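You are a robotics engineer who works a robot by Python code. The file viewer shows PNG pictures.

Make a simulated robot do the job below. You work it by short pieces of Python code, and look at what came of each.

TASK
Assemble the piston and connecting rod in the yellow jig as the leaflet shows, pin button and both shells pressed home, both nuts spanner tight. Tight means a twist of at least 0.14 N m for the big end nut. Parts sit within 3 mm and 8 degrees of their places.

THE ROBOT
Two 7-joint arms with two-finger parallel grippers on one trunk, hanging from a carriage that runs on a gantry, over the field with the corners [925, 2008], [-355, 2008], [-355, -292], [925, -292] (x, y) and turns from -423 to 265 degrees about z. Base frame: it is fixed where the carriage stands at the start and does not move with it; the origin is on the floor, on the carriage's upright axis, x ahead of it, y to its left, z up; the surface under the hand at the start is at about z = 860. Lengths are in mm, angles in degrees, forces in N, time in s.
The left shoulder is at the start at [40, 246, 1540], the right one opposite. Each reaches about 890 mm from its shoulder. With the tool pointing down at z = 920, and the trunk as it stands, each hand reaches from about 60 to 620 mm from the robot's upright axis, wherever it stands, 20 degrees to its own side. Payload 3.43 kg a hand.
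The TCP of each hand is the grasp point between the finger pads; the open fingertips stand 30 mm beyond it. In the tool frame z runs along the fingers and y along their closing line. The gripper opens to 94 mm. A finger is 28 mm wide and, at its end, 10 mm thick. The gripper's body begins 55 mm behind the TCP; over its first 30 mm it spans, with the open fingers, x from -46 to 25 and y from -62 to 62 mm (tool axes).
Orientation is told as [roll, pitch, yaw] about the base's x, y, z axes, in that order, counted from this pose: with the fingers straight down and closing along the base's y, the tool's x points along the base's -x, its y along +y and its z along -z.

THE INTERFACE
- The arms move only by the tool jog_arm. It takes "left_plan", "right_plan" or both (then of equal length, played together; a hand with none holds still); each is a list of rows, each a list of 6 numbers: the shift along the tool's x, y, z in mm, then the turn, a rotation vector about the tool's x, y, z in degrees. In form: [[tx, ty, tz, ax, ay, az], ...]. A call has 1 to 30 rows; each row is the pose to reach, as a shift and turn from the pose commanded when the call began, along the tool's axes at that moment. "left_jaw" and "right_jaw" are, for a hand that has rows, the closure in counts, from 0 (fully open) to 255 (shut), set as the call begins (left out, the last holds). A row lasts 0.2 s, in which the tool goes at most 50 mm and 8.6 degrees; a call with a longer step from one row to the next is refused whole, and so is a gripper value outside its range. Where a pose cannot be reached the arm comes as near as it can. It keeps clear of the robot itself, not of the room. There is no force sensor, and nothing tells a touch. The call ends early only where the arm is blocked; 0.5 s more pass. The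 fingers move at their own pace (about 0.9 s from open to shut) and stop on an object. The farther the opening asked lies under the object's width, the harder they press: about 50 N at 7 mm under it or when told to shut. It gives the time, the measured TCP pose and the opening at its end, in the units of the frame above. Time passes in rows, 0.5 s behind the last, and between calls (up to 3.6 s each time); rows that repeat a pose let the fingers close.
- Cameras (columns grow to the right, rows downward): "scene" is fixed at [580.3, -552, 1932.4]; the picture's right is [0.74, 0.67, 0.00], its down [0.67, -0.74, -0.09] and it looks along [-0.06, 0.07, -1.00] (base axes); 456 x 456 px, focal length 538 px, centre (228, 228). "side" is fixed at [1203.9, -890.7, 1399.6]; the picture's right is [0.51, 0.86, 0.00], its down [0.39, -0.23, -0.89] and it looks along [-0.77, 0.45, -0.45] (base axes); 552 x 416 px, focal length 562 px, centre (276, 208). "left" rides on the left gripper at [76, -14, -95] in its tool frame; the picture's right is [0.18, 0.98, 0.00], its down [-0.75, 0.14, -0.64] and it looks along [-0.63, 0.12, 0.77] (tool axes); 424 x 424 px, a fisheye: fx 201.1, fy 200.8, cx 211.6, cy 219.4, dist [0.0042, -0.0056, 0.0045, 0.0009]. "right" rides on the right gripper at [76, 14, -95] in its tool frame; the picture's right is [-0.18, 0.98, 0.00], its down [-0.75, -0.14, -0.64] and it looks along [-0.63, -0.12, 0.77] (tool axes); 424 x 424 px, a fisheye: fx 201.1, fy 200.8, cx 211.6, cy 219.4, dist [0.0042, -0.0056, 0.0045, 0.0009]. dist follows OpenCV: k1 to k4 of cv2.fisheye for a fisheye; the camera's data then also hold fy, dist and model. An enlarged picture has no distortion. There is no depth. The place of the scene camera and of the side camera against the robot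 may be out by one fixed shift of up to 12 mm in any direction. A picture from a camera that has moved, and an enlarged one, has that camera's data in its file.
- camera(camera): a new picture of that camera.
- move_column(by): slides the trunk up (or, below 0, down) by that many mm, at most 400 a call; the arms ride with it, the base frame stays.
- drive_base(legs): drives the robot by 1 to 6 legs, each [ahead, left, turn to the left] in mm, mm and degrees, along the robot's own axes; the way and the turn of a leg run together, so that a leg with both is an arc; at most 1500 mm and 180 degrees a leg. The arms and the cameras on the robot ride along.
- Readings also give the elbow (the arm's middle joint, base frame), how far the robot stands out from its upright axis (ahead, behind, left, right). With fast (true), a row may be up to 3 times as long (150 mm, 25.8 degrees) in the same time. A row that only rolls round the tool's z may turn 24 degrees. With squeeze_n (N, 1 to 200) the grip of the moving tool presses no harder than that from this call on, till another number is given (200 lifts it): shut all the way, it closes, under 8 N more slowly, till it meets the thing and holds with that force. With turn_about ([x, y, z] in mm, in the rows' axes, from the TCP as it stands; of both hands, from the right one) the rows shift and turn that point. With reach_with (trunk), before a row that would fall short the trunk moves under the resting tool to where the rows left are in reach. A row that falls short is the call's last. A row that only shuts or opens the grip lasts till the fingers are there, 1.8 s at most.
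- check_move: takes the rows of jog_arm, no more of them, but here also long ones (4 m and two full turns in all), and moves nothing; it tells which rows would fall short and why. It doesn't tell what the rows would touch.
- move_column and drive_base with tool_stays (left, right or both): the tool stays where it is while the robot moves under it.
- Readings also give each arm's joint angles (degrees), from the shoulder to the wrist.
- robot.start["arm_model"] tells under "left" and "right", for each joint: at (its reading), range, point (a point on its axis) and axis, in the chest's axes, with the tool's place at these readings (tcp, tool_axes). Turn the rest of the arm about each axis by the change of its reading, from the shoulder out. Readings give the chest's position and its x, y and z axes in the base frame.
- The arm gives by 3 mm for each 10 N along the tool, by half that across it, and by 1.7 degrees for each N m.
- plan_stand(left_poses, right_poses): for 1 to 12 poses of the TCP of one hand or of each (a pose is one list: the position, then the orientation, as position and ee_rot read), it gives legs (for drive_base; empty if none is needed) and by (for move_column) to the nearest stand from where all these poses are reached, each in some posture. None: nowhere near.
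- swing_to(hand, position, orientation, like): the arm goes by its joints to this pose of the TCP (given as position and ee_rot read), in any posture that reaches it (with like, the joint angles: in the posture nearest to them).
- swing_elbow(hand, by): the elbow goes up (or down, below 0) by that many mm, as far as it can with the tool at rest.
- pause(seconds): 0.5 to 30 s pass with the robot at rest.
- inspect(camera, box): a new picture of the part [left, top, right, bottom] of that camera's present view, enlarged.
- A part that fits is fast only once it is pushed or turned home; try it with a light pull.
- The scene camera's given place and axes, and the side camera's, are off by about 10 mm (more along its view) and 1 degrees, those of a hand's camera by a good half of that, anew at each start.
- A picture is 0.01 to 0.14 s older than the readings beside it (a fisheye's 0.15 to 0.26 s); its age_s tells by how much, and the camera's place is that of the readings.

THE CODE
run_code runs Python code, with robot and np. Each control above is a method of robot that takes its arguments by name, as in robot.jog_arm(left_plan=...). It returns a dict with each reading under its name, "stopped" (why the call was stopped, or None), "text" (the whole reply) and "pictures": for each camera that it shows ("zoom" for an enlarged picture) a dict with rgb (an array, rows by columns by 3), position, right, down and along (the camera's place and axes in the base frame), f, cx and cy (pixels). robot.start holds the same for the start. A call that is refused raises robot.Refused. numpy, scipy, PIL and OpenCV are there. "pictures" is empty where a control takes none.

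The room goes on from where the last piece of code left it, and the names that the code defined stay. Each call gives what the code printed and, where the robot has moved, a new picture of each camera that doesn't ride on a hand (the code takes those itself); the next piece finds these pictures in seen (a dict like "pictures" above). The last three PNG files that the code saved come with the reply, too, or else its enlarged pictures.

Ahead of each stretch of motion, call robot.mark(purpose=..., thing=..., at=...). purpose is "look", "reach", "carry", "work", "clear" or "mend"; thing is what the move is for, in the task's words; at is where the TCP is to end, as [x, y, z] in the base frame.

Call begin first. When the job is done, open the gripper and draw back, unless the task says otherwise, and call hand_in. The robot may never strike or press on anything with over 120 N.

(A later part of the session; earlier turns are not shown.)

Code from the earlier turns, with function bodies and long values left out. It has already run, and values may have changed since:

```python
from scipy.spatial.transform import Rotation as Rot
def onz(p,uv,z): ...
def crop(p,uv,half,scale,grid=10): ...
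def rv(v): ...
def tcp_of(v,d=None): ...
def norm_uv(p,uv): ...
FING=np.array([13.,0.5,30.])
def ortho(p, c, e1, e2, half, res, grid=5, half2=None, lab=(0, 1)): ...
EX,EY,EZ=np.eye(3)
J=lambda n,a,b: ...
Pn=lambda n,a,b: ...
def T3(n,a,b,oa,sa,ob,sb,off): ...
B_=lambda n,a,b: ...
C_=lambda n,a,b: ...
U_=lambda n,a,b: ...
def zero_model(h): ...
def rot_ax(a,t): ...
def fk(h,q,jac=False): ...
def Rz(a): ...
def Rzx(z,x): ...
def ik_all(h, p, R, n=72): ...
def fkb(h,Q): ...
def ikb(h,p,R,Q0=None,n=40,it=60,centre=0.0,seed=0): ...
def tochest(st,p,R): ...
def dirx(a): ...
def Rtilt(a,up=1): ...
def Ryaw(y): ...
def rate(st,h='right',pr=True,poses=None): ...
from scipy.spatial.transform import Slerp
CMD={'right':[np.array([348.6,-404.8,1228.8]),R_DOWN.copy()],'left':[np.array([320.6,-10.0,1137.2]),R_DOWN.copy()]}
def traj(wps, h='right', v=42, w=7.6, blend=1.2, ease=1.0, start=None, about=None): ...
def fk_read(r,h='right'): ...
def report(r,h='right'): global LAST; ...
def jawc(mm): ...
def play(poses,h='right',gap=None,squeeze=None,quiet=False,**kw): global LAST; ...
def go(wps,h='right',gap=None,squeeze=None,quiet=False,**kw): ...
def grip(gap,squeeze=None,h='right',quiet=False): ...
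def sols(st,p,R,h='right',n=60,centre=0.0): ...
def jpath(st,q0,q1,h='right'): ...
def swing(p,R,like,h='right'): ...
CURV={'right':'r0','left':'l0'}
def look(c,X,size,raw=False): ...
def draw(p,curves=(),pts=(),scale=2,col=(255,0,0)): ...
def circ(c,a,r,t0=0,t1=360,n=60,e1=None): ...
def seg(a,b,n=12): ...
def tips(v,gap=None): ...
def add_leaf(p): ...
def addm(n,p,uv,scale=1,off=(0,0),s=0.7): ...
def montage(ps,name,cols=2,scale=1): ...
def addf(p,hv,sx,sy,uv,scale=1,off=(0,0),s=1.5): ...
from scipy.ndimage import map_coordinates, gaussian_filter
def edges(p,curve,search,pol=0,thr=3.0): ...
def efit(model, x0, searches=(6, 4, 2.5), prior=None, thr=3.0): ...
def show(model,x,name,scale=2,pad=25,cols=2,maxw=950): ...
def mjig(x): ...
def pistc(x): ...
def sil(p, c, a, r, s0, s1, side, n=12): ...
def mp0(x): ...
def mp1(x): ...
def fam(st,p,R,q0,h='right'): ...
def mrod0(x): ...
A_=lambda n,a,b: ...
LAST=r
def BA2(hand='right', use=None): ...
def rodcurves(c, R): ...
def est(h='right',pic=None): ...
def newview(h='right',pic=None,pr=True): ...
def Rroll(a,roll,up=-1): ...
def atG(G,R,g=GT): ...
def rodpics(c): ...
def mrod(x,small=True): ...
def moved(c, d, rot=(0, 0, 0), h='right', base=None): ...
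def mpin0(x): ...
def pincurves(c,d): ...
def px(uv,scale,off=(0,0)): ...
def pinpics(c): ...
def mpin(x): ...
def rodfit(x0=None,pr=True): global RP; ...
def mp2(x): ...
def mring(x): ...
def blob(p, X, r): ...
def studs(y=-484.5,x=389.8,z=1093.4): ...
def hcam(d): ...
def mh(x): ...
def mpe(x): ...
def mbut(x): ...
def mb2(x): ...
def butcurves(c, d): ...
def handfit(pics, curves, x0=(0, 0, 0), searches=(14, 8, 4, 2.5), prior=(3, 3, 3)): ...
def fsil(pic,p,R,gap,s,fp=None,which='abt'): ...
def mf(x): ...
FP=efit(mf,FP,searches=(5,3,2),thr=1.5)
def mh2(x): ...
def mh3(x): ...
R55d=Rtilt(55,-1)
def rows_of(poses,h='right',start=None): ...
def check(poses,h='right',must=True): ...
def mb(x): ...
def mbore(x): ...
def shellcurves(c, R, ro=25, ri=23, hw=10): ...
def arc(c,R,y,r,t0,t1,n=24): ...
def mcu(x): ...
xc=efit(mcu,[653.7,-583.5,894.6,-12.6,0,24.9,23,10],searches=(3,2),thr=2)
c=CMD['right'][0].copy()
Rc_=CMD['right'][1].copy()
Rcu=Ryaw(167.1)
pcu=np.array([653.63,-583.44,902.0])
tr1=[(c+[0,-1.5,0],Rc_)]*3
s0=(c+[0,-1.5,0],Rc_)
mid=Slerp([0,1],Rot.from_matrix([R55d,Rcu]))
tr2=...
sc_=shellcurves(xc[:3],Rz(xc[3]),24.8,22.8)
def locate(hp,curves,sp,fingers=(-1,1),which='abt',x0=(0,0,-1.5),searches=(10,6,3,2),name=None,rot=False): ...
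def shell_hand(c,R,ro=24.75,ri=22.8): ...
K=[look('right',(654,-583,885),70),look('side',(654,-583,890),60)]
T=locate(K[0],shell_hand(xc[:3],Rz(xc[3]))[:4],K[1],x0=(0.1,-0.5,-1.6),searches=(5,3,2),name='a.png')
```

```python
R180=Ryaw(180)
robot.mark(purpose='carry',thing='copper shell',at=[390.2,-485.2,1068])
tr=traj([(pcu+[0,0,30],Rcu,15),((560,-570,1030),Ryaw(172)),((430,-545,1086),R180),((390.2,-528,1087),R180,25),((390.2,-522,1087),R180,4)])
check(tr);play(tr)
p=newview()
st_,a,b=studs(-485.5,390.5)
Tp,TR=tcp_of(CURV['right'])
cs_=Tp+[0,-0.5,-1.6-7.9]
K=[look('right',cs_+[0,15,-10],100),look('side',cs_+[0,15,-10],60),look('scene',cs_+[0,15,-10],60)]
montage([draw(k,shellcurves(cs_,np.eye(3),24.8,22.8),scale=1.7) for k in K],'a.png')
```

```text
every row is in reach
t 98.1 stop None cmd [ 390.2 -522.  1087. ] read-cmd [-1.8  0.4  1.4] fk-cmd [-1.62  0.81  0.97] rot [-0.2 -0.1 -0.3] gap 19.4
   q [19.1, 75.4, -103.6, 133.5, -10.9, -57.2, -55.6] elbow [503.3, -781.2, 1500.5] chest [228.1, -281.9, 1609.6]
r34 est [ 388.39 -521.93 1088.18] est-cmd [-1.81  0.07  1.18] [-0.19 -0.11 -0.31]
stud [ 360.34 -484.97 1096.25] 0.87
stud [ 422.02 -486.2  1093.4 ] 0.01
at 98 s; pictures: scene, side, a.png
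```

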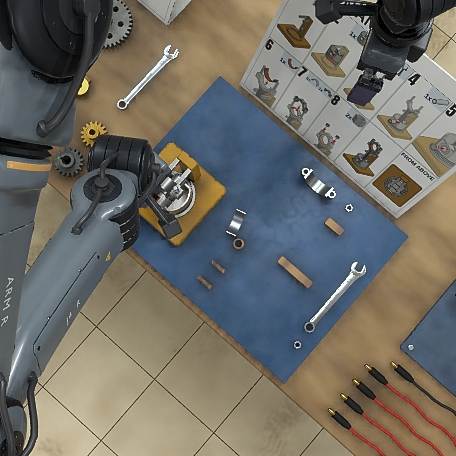

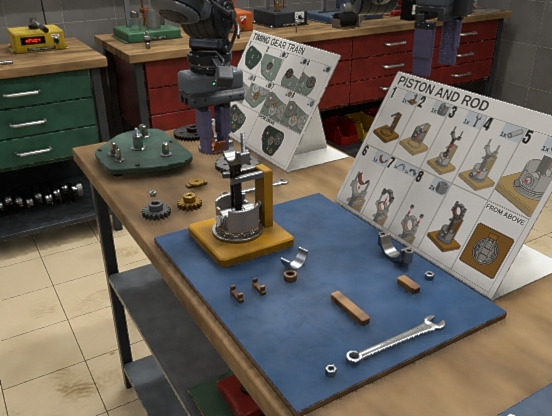

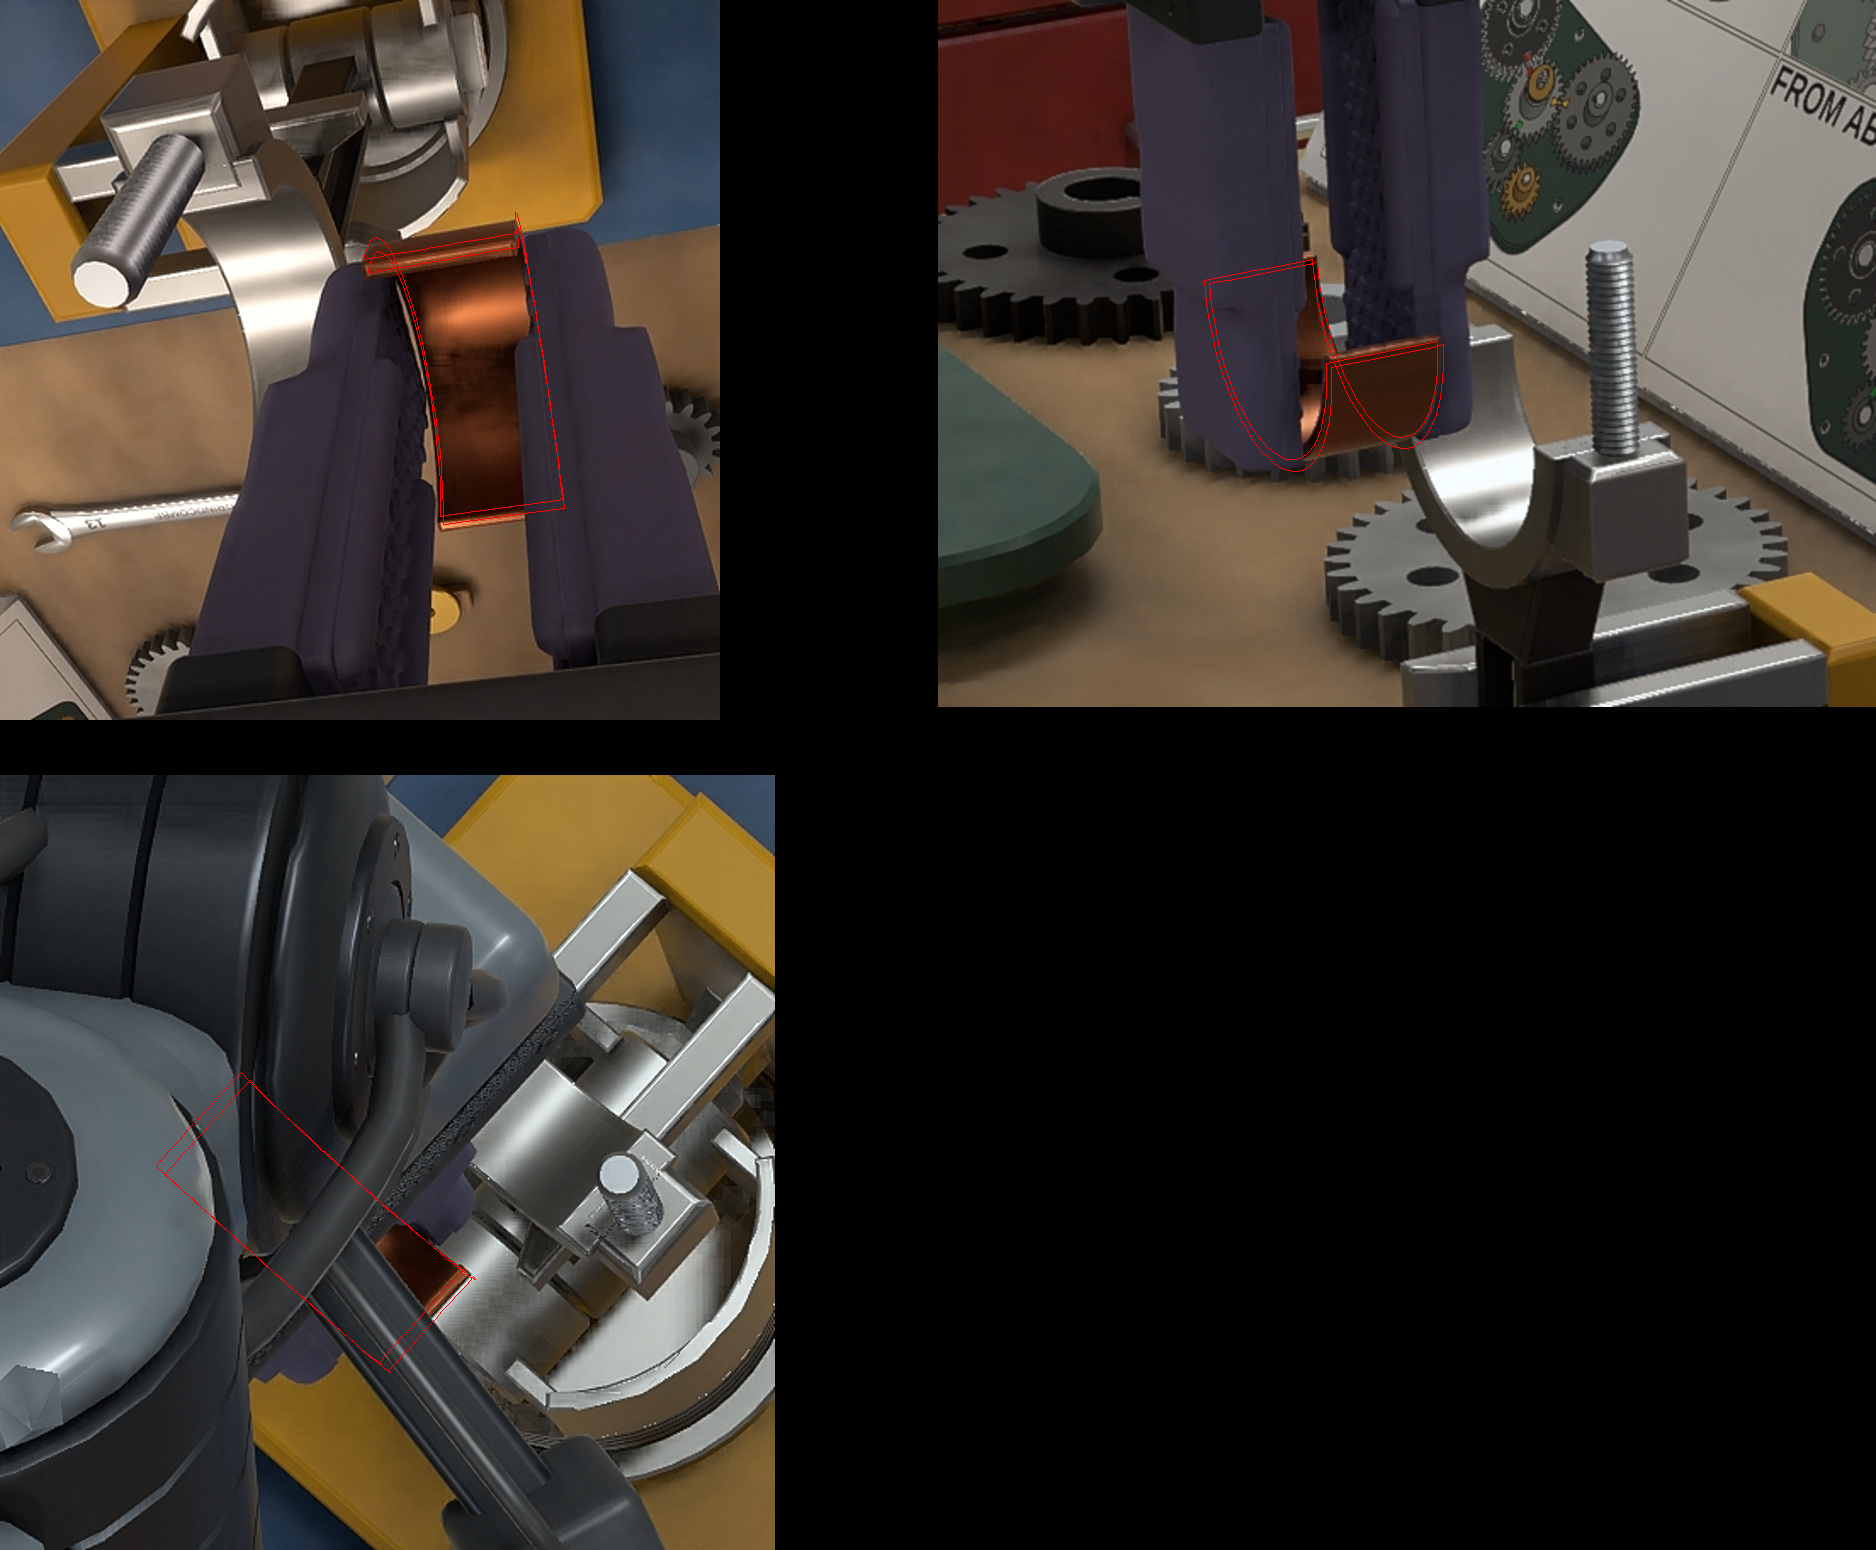

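```python
def msh(x):
    c=x[:3];R=Rz(x[3])@rv([0,x[4],0]);u,w,n=R.T;D_,S_=K[1],K[2];ro,ri=24.75,22.8
    return [(S_,seg(c+u*ro+w*1,c+u*ro+w*9)),(S_,seg(c+u*ri+w*1,c+u*ri+w*9)),(S_,arc(c,R,10,ri,8,45)),(D_,seg(c+u*ri-w*8,c+u*ri+w*8)),(D_,arc(c,R,10,ri,140,175)),(D_,arc(c,R,-10,ro,5,50)),(D_,arc(c,R,10,ro,5,40)),(D_,seg(c-u*ro+w*8.5,c-u*ro+w*9.7,4))]
xs=efit(msh,[388.2,-522.5,1079.6,-0.3,0],searches=(4,3,2),thr=1.5,prior=[9,9,9,.3,.3]);show(msh,xs,'a.png',maxw=700)
def msad(x,far=True):
    c=x[:3];R=Rz(x[3])@rv([0,x[4],0]);u,w,n=R.T;D_,S_=K[1],K[2]
    o=[(S_,circ(c+u*33.6+n*35.1,n,2.9,n=24)),(D_,circ(c+u*33.6+n*35.1,n,2.9,n=24)),(D_,arc(c,R,-11,25.1,10,100)),(S_,seg(c+u*25.1-w*10,c+u*25.1-w*3))]
    if far: o+=[(D_,arc(c,R,11,25.1,135,175)),(S_,arc(c,R,11,25.1,20,70)),(S_,arc(c,R,-11,25.1,20,70))]
    return o
xd=efit(msad,[388.6,-486.2,1058.2,0,-0.3],searches=(4,3,2),prior=[9,9,9,.3,.3]);show(msad,xd,'b.png',maxw=700)
```

```text
fit [ 387.85 -522.45 1079.99   -0.34    0.73] sd [0.09 0.06 0.3  0.17 0.76] n 96 med 0.21
fit [ 388.91 -486.45 1058.3     0.45   -0.23] sd [0.09 0.07 0.1  0.13 0.13] n 121 med 0.36
at 98 s; pictures: a.png, b.png
```

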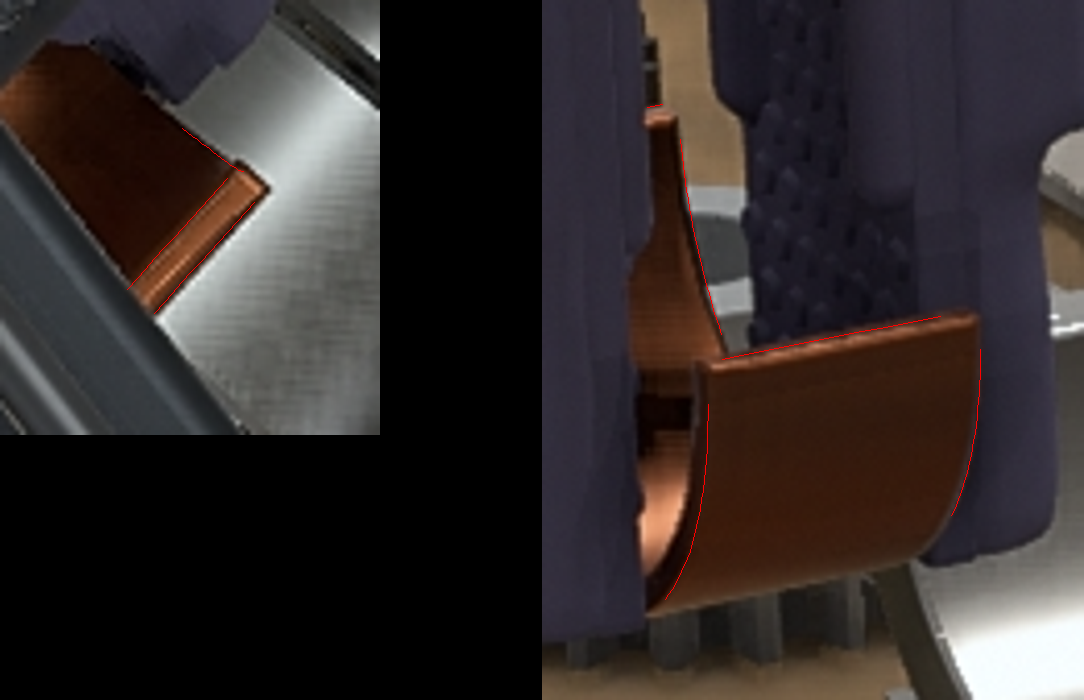

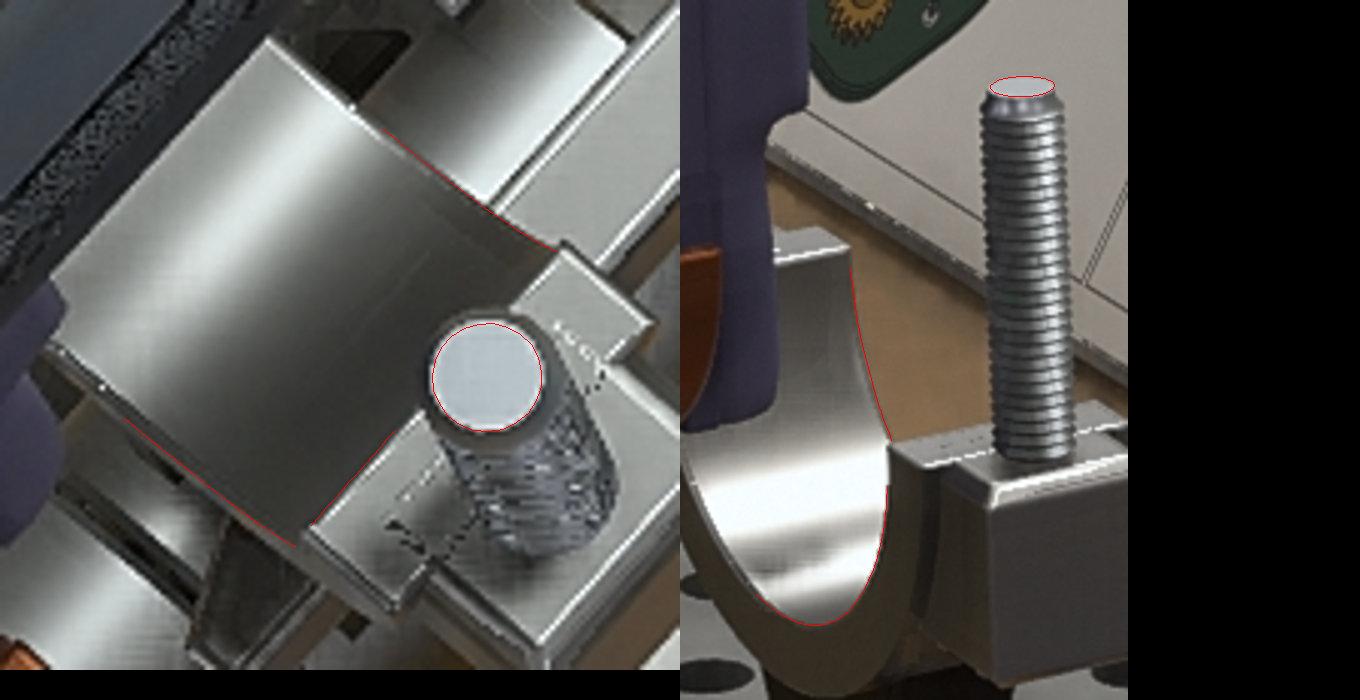

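```python
cs_=xs[:3].copy();ro=(0,0,0.6)
tr=traj([(*moved(cs_,[0.95,8,-1],ro),8),(*moved(cs_,[0.95,36.05,-4],ro),12),(*moved(cs_,[0.95,36.05,-17.5],ro),5),(*moved(cs_,[0.95,36.05,-18.6],ro),1)],blend=0.7)
check(tr);play(tr)
p=newview()
cc=np.array([388.8,-486.4,1061.2])
K=[look('right',cc+[0,0,-10],70),look('side',cc+[0,0,-5],60),look('scene',cc+[0,0,-10],60)]
montage([draw(K[0],scale=2),draw(K[1],shellcurves(cc,np.eye(3),24.8,22.8),scale=2)],'a.png',scale=0.9)
```

```text
every row is in reach
t 100.0 stop None cmd [ 391.15 -485.93 1068.4 ] read-cmd [-2.15  1.53  1.4 ] fk-cmd [-2.43  3.17  0.93] rot [-0.2 -0.1 -0.2] gap 19.4
   q [19.9, 66.6, -100.0, 129.9, -22.2, -60.5, -45.5] elbow [510.3, -757.5, 1455.7] chest [228.1, -281.9, 1609.6]
r35 est [ 389.07 -484.42 1069.63] est-cmd [-2.08  1.51  1.23] [-0.2  -0.08 -0.1 ]
at 100 s; pictures: scene, side, a.png
```

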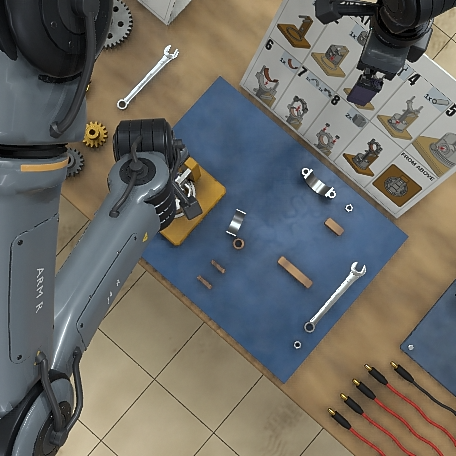

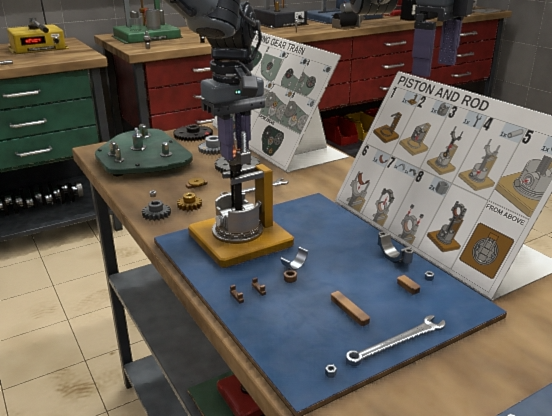

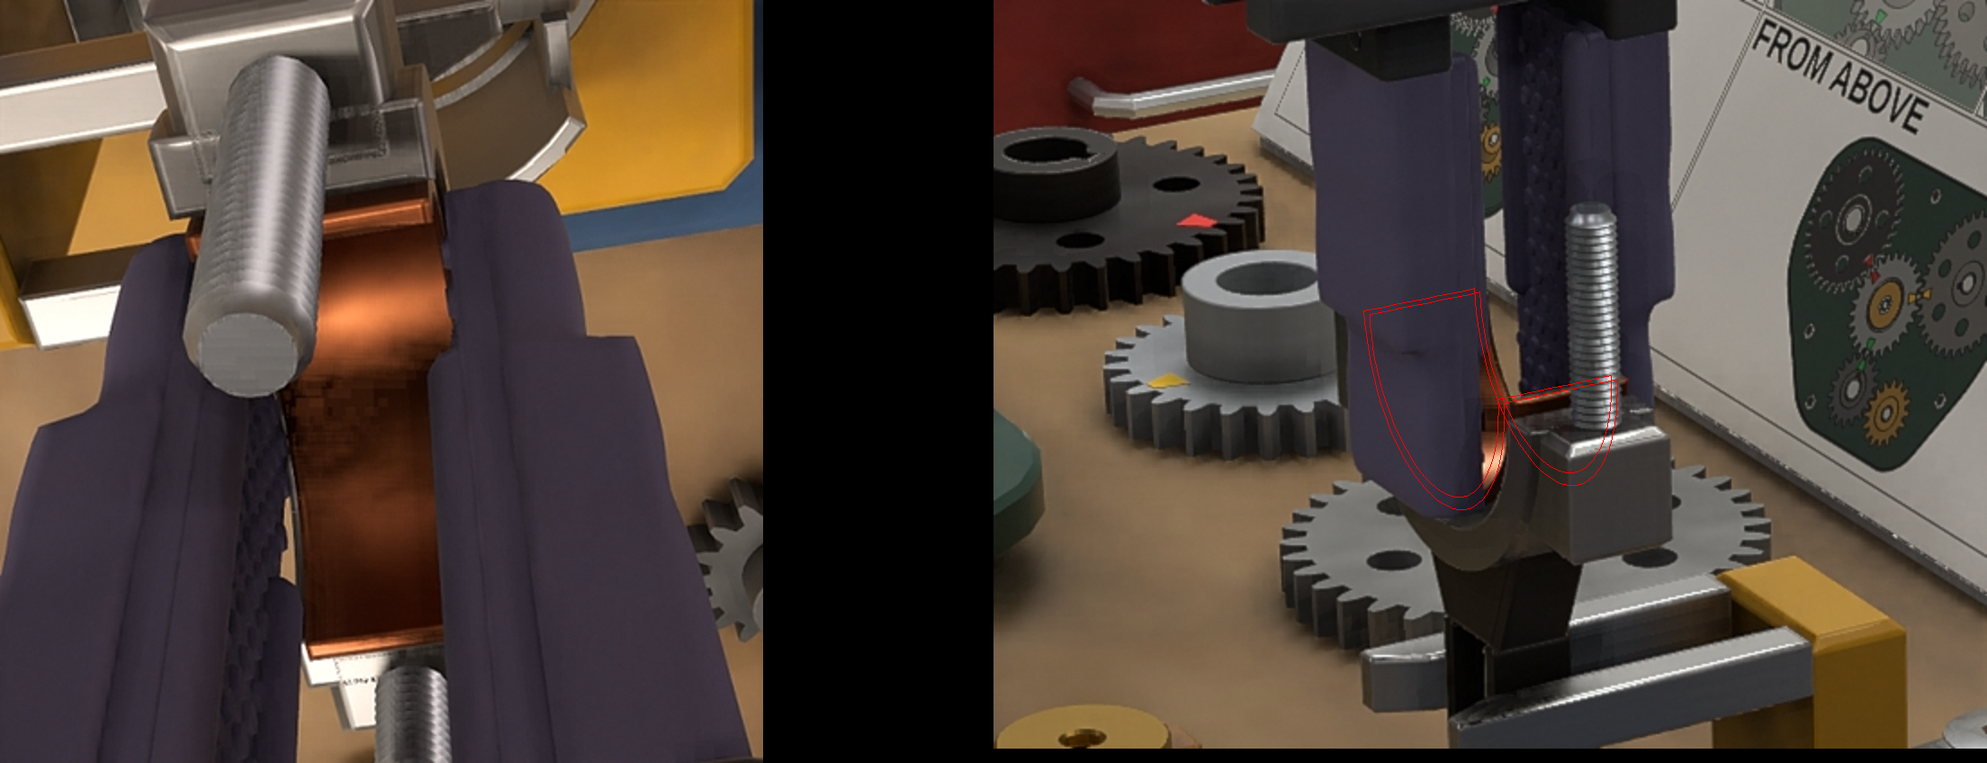

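```python
def T_hand(p,uv,s,z,off=(0,0)): return onz(p,px(uv,s,off),z)
s=1.8
print('shell near horn',T_hand(K[0],(188,245),s,1061.2),T_hand(K[0],(433,200),s,1061.2))
print('saddle near edge',T_hand(K[0],(171,219),s,1058.3),T_hand(K[0],(436,176),s,1058.3))
print('far horn',T_hand(K[0],(309,657),s,1061.2),'far saddle',T_hand(K[0],(302,655),s,1058.3))
montage([ortho(K[0],(412,-485,1061.2),EX,EY,18,0.05,grid=2),ortho(K[0],(412,-485,1058.3),EX,EY,18,0.05,grid=2)],'a.png')
crop(K[1],(310,220),70,6).save('b.png')
```

```text
shell near horn [ 412.88 -474.43 1061.2 ] [ 413.4  -494.76 1061.2 ]
saddle near edge [ 413.96 -472.98 1058.3 ] [ 413.97 -495.21 1058.3 ]
far horn [ 363.99 -474.78 1061.2 ] far saddle [ 361.51 -473.45 1058.3 ]
at 100 s; pictures: a.png, b.png
```

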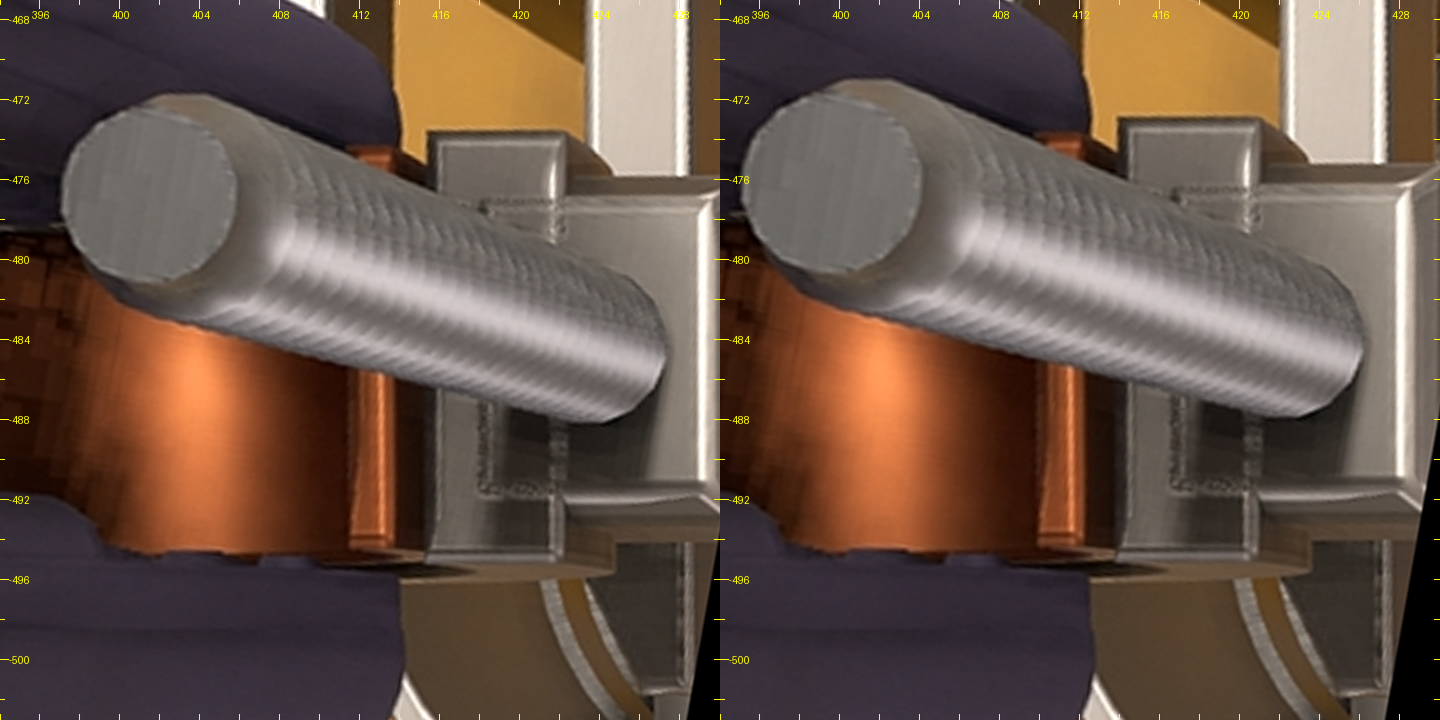

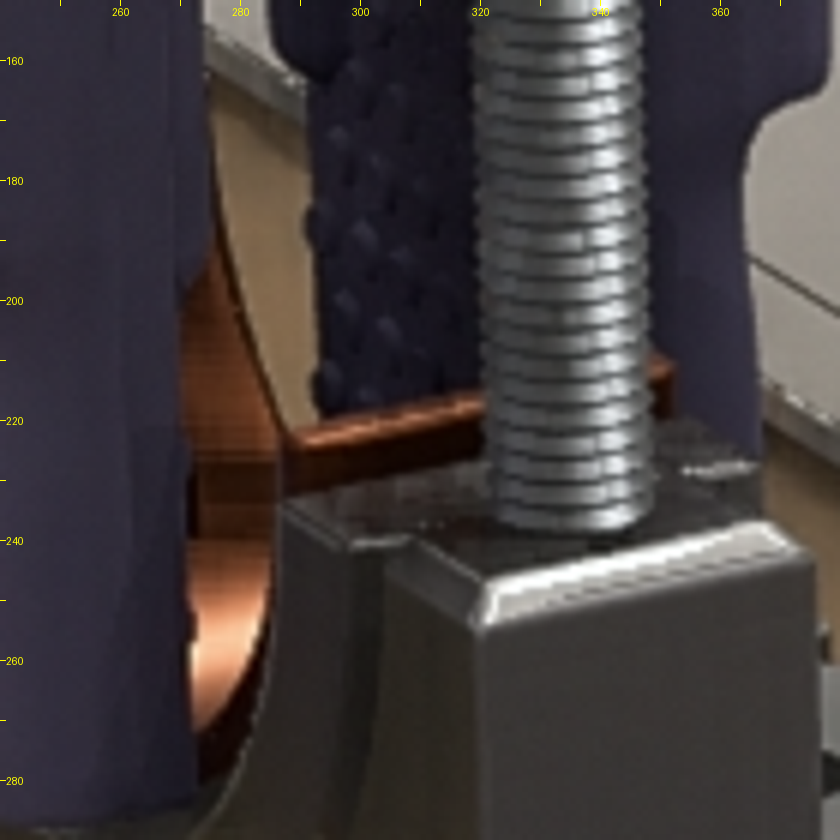

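```python
robot.mark(purpose='work',thing='copper shell',at=[389,-485.5,1070])
c=CMD['right'][0].copy()
play([tuple(CMD['right'])]*3+traj([(c+[0,0,8],None,5)],blend=0.5),gap=27,quiet=True)
grip(1)
p=newview()
K=[look('right',cc+[5,0,-10],70),look('side',cc+[0,0,-5],60)]
montage([draw(K[0],scale=2),crop(K[1],(290,220),106,4)],'a.png')
montage([ortho(K[0],(412,-485,1058.3),EX,EY,18,0.05,grid=2),ortho(K[0],(366,-485,1058.3),EX,EY,18,0.05,grid=2)],'b.png')
```

```text
t 103.7 stop None cmd [ 391.15 -485.93 1076.4 ] read-cmd [-1.25  0.73  1.  ] fk-cmd [-0.35  1.82  0.55] rot [-0.2 -0.1 -0.2] gap 0.0
   q [20.1, 67.6, -99.5, 131.3, -23.4, -60.9, -44.7] elbow [513.6, -759.1, 1460.4] chest [228.1, -281.9, 1609.6]
r36 est [ 389.95 -485.2  1077.61] est-cmd [-1.2   0.73  1.21] [-0.15 -0.19 -0.11]
at 104 s; pictures: scene, side, a.png, b.png
```

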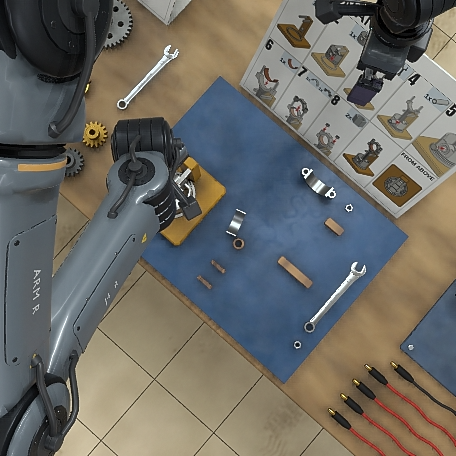

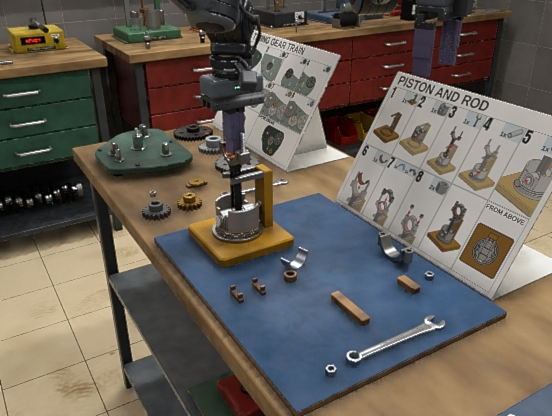

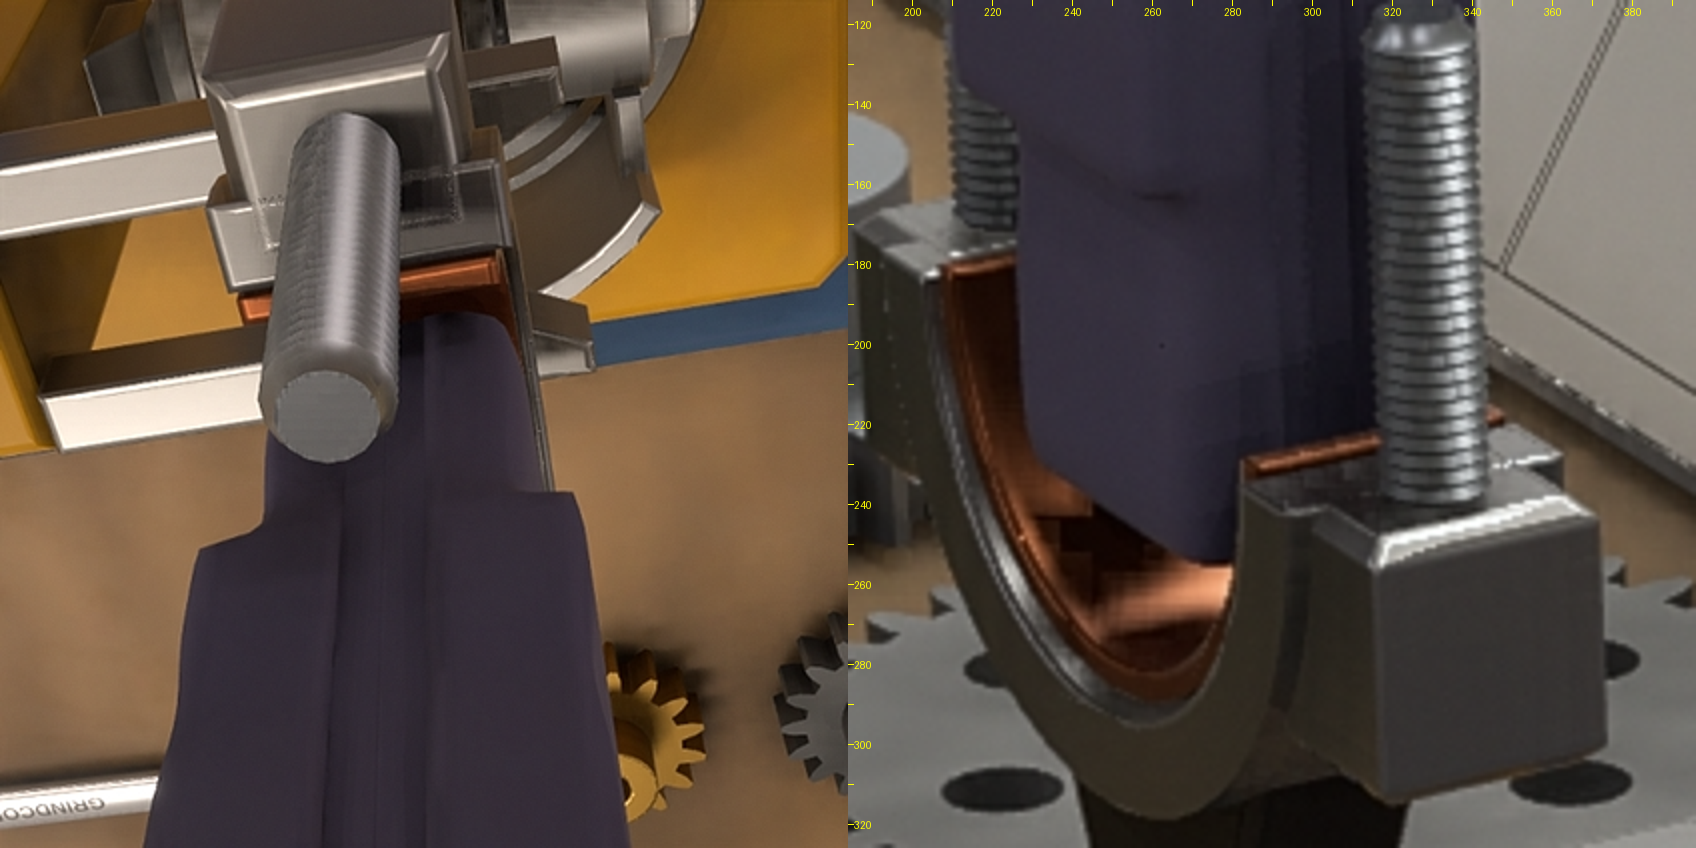

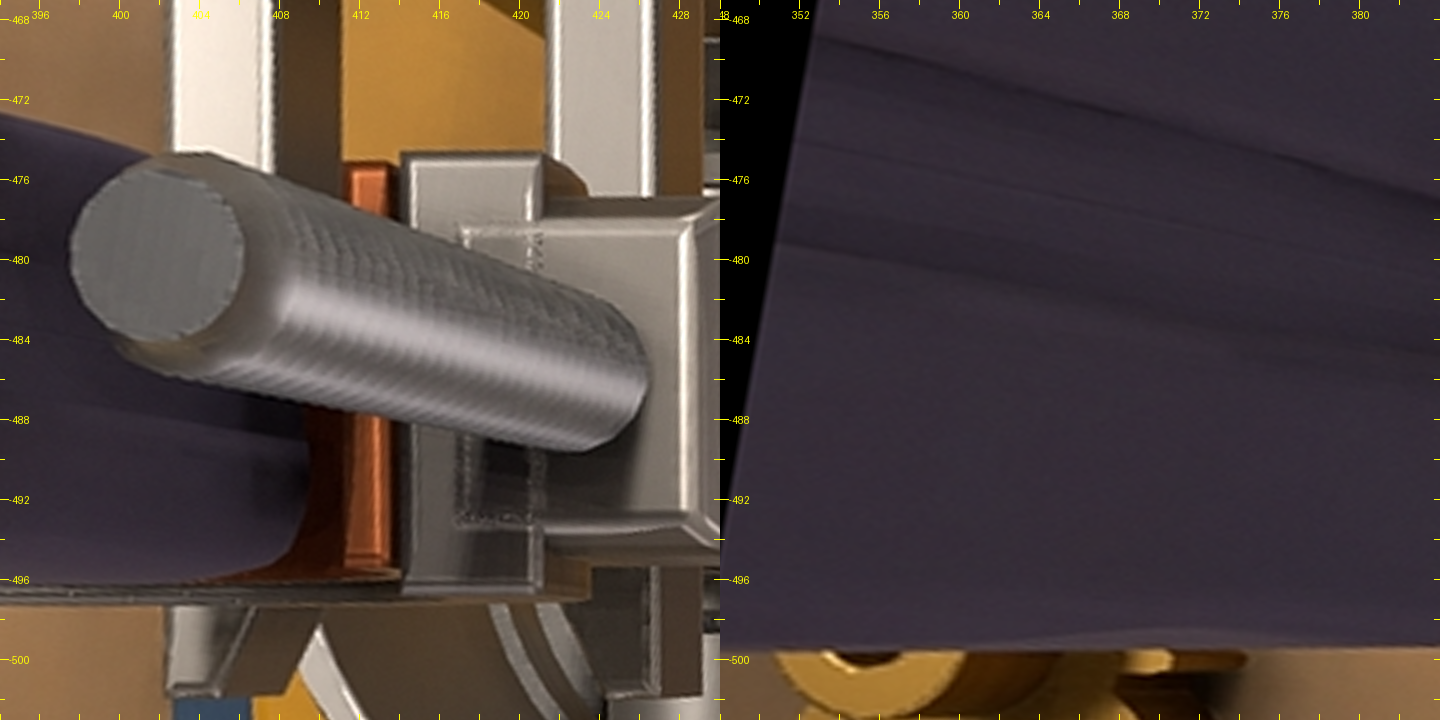

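```python
c=CMD['right'][0].copy()
tr=traj([(c+[-1.0,-0.3,-3.5],None,3),(c+[-1.0,-0.3,-14],None,2)],blend=0.5);play(tr+[tr[-1]]*2)
p=newview()
K=[look('right',cc+[5,0,-10],70),look('side',cc+[0,0,-5],60)]
montage([ortho(K[0],(412,-485,1058.3),EX,EY,18,0.05,grid=2),crop(K[1],(290,220),106,4)],'a.png')
```

```text
t 105.6 stop None cmd [ 390.15 -486.23 1062.4 ] read-cmd [-1.25  0.03  7.7 ] fk-cmd [-0.34  1.95  7.47] rot [-0.1 -0.1 -0.2] gap 0.0
   q [19.7, 66.9, -100.0, 130.0, -21.4, -60.5, -46.3] elbow [511.5, -756.4, 1457.8] chest [228.4, -282.2, 1609.6]
r37 est [ 389.05 -485.37 1070.3 ] est-cmd [-1.09  0.85  7.9 ] [-0.11 -0.16 -0.09]
at 106 s; pictures: scene, side, a.png
```

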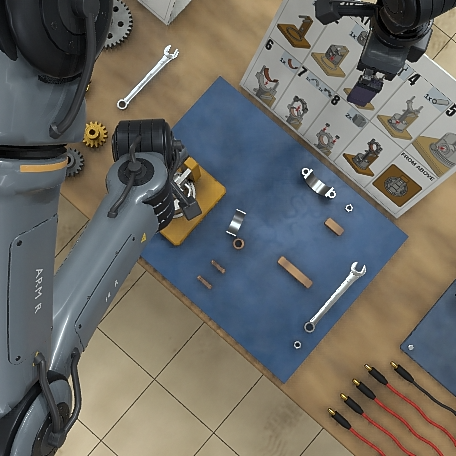

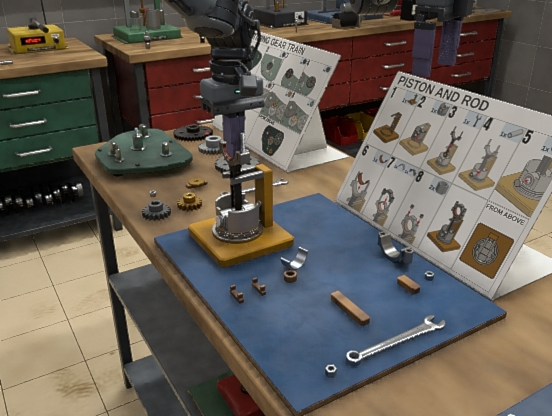

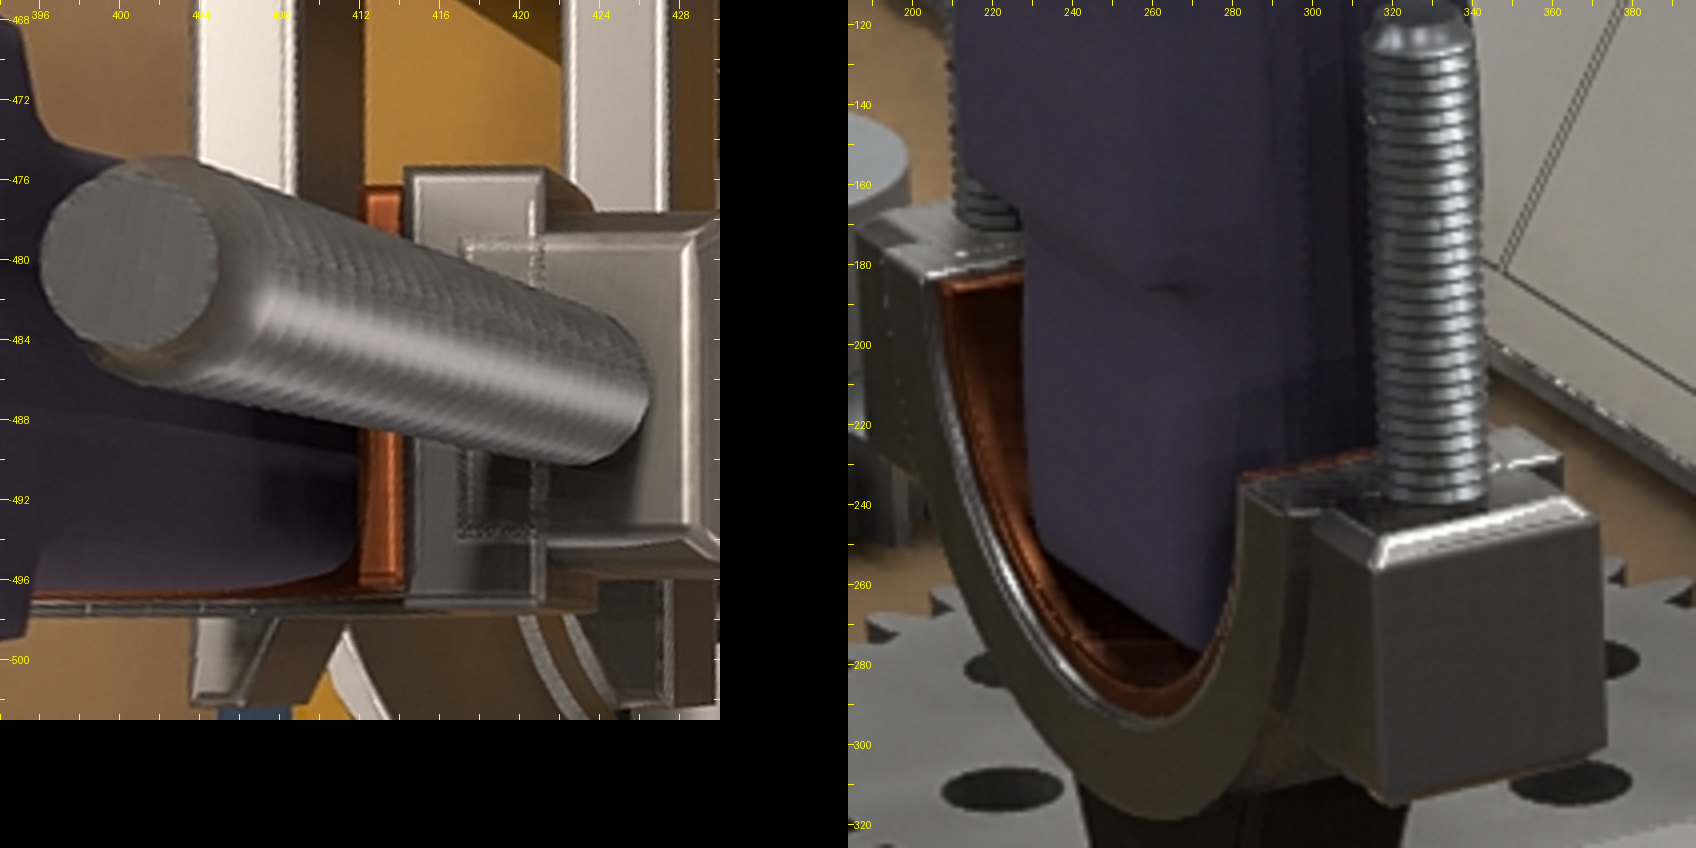

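```python
c=CMD['right'][0].copy()
play(traj([(c+[0,0,9],None,4)],blend=0.5),quiet=True)
play([tuple(CMD['right'])]*3+traj([(c+[0,0,4.9],None,2.5)],blend=0.5),gap=27,quiet=True)
grip(0,10)
go([(c+[0,0,7.1],None,1.2)],blend=0.5)
p=newview()
K=[look('right',cc+[5,0,-10],70),look('side',cc+[0,0,-5],60)]
montage([ortho(K[0],(412,-485,1058.3),EX,EY,18,0.05,grid=2),crop(K[1],(290,220),106,4)],'a.png')
```

```text
t 110.2 stop None cmd [ 390.15 -486.23 1067.3 ] read-cmd [-1.45  0.23  2.7 ] fk-cmd [-1.01  1.49  1.32] rot [-0.2 -0.1 -0.2] gap 19.7
   q [19.6, 66.9, -100.0, 129.8, -21.3, -60.4, -46.4] elbow [509.1, -758.7, 1455.0] chest [228.1, -281.9, 1609.6]
t 111.0 stop None cmd [ 390.15 -486.23 1069.5 ] read-cmd [-1.65  1.53  2.1 ] fk-cmd [-2.55  2.46  1.17] rot [-0.2 -0.1 -0.1] gap 19.7
   q [19.5, 66.9, -99.9, 130.2, -21.6, -60.7, -46.1] elbow [512.0, -760.6, 1458.6] chest [228.1, -281.9, 1609.6]
r38 est [ 387.87 -484.99 1071.12] est-cmd [-2.28  1.23  1.62] [-0.19 -0.12 -0.07]
at 111 s; pictures: scene, side, a.png
```

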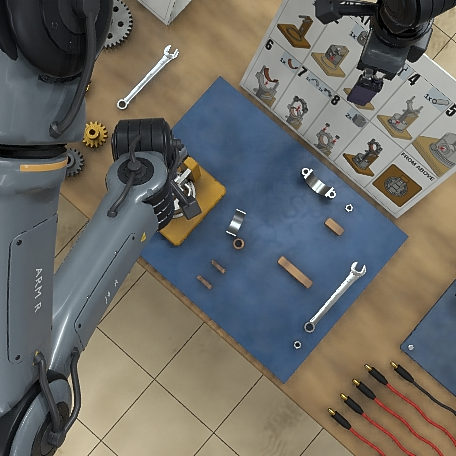

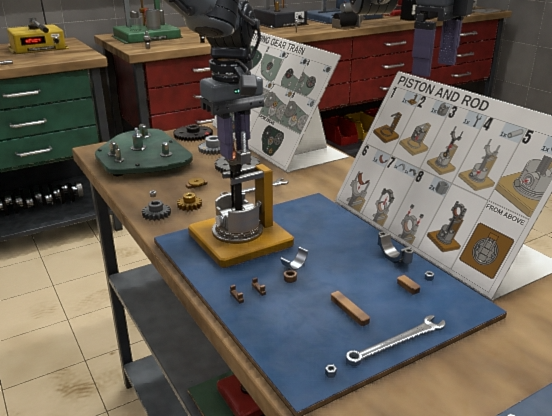

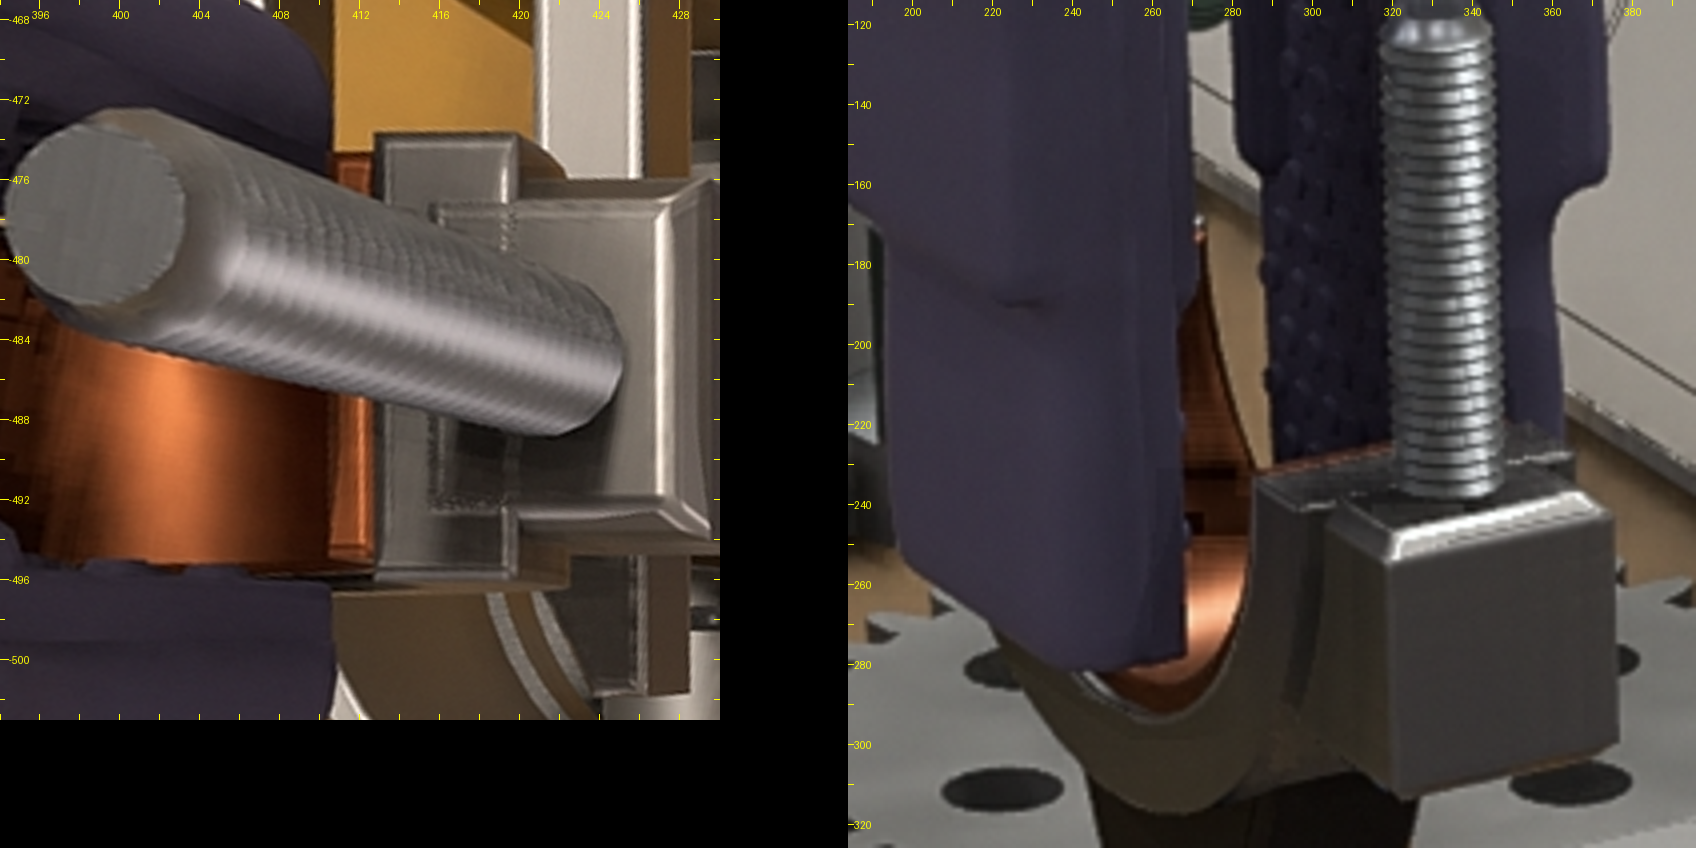

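```python
a=robot.camera(camera='scene')['pictures']['scene'];b=robot.camera(camera='side')['pictures']['side']
montage([a,b],'ov.png',2,1.7)
print(FING,FP)
```

```text
[13.53  1.07 30.02] [14.26 11.37  2.15 30.22]
at 111 s; pictures: ov.png
```

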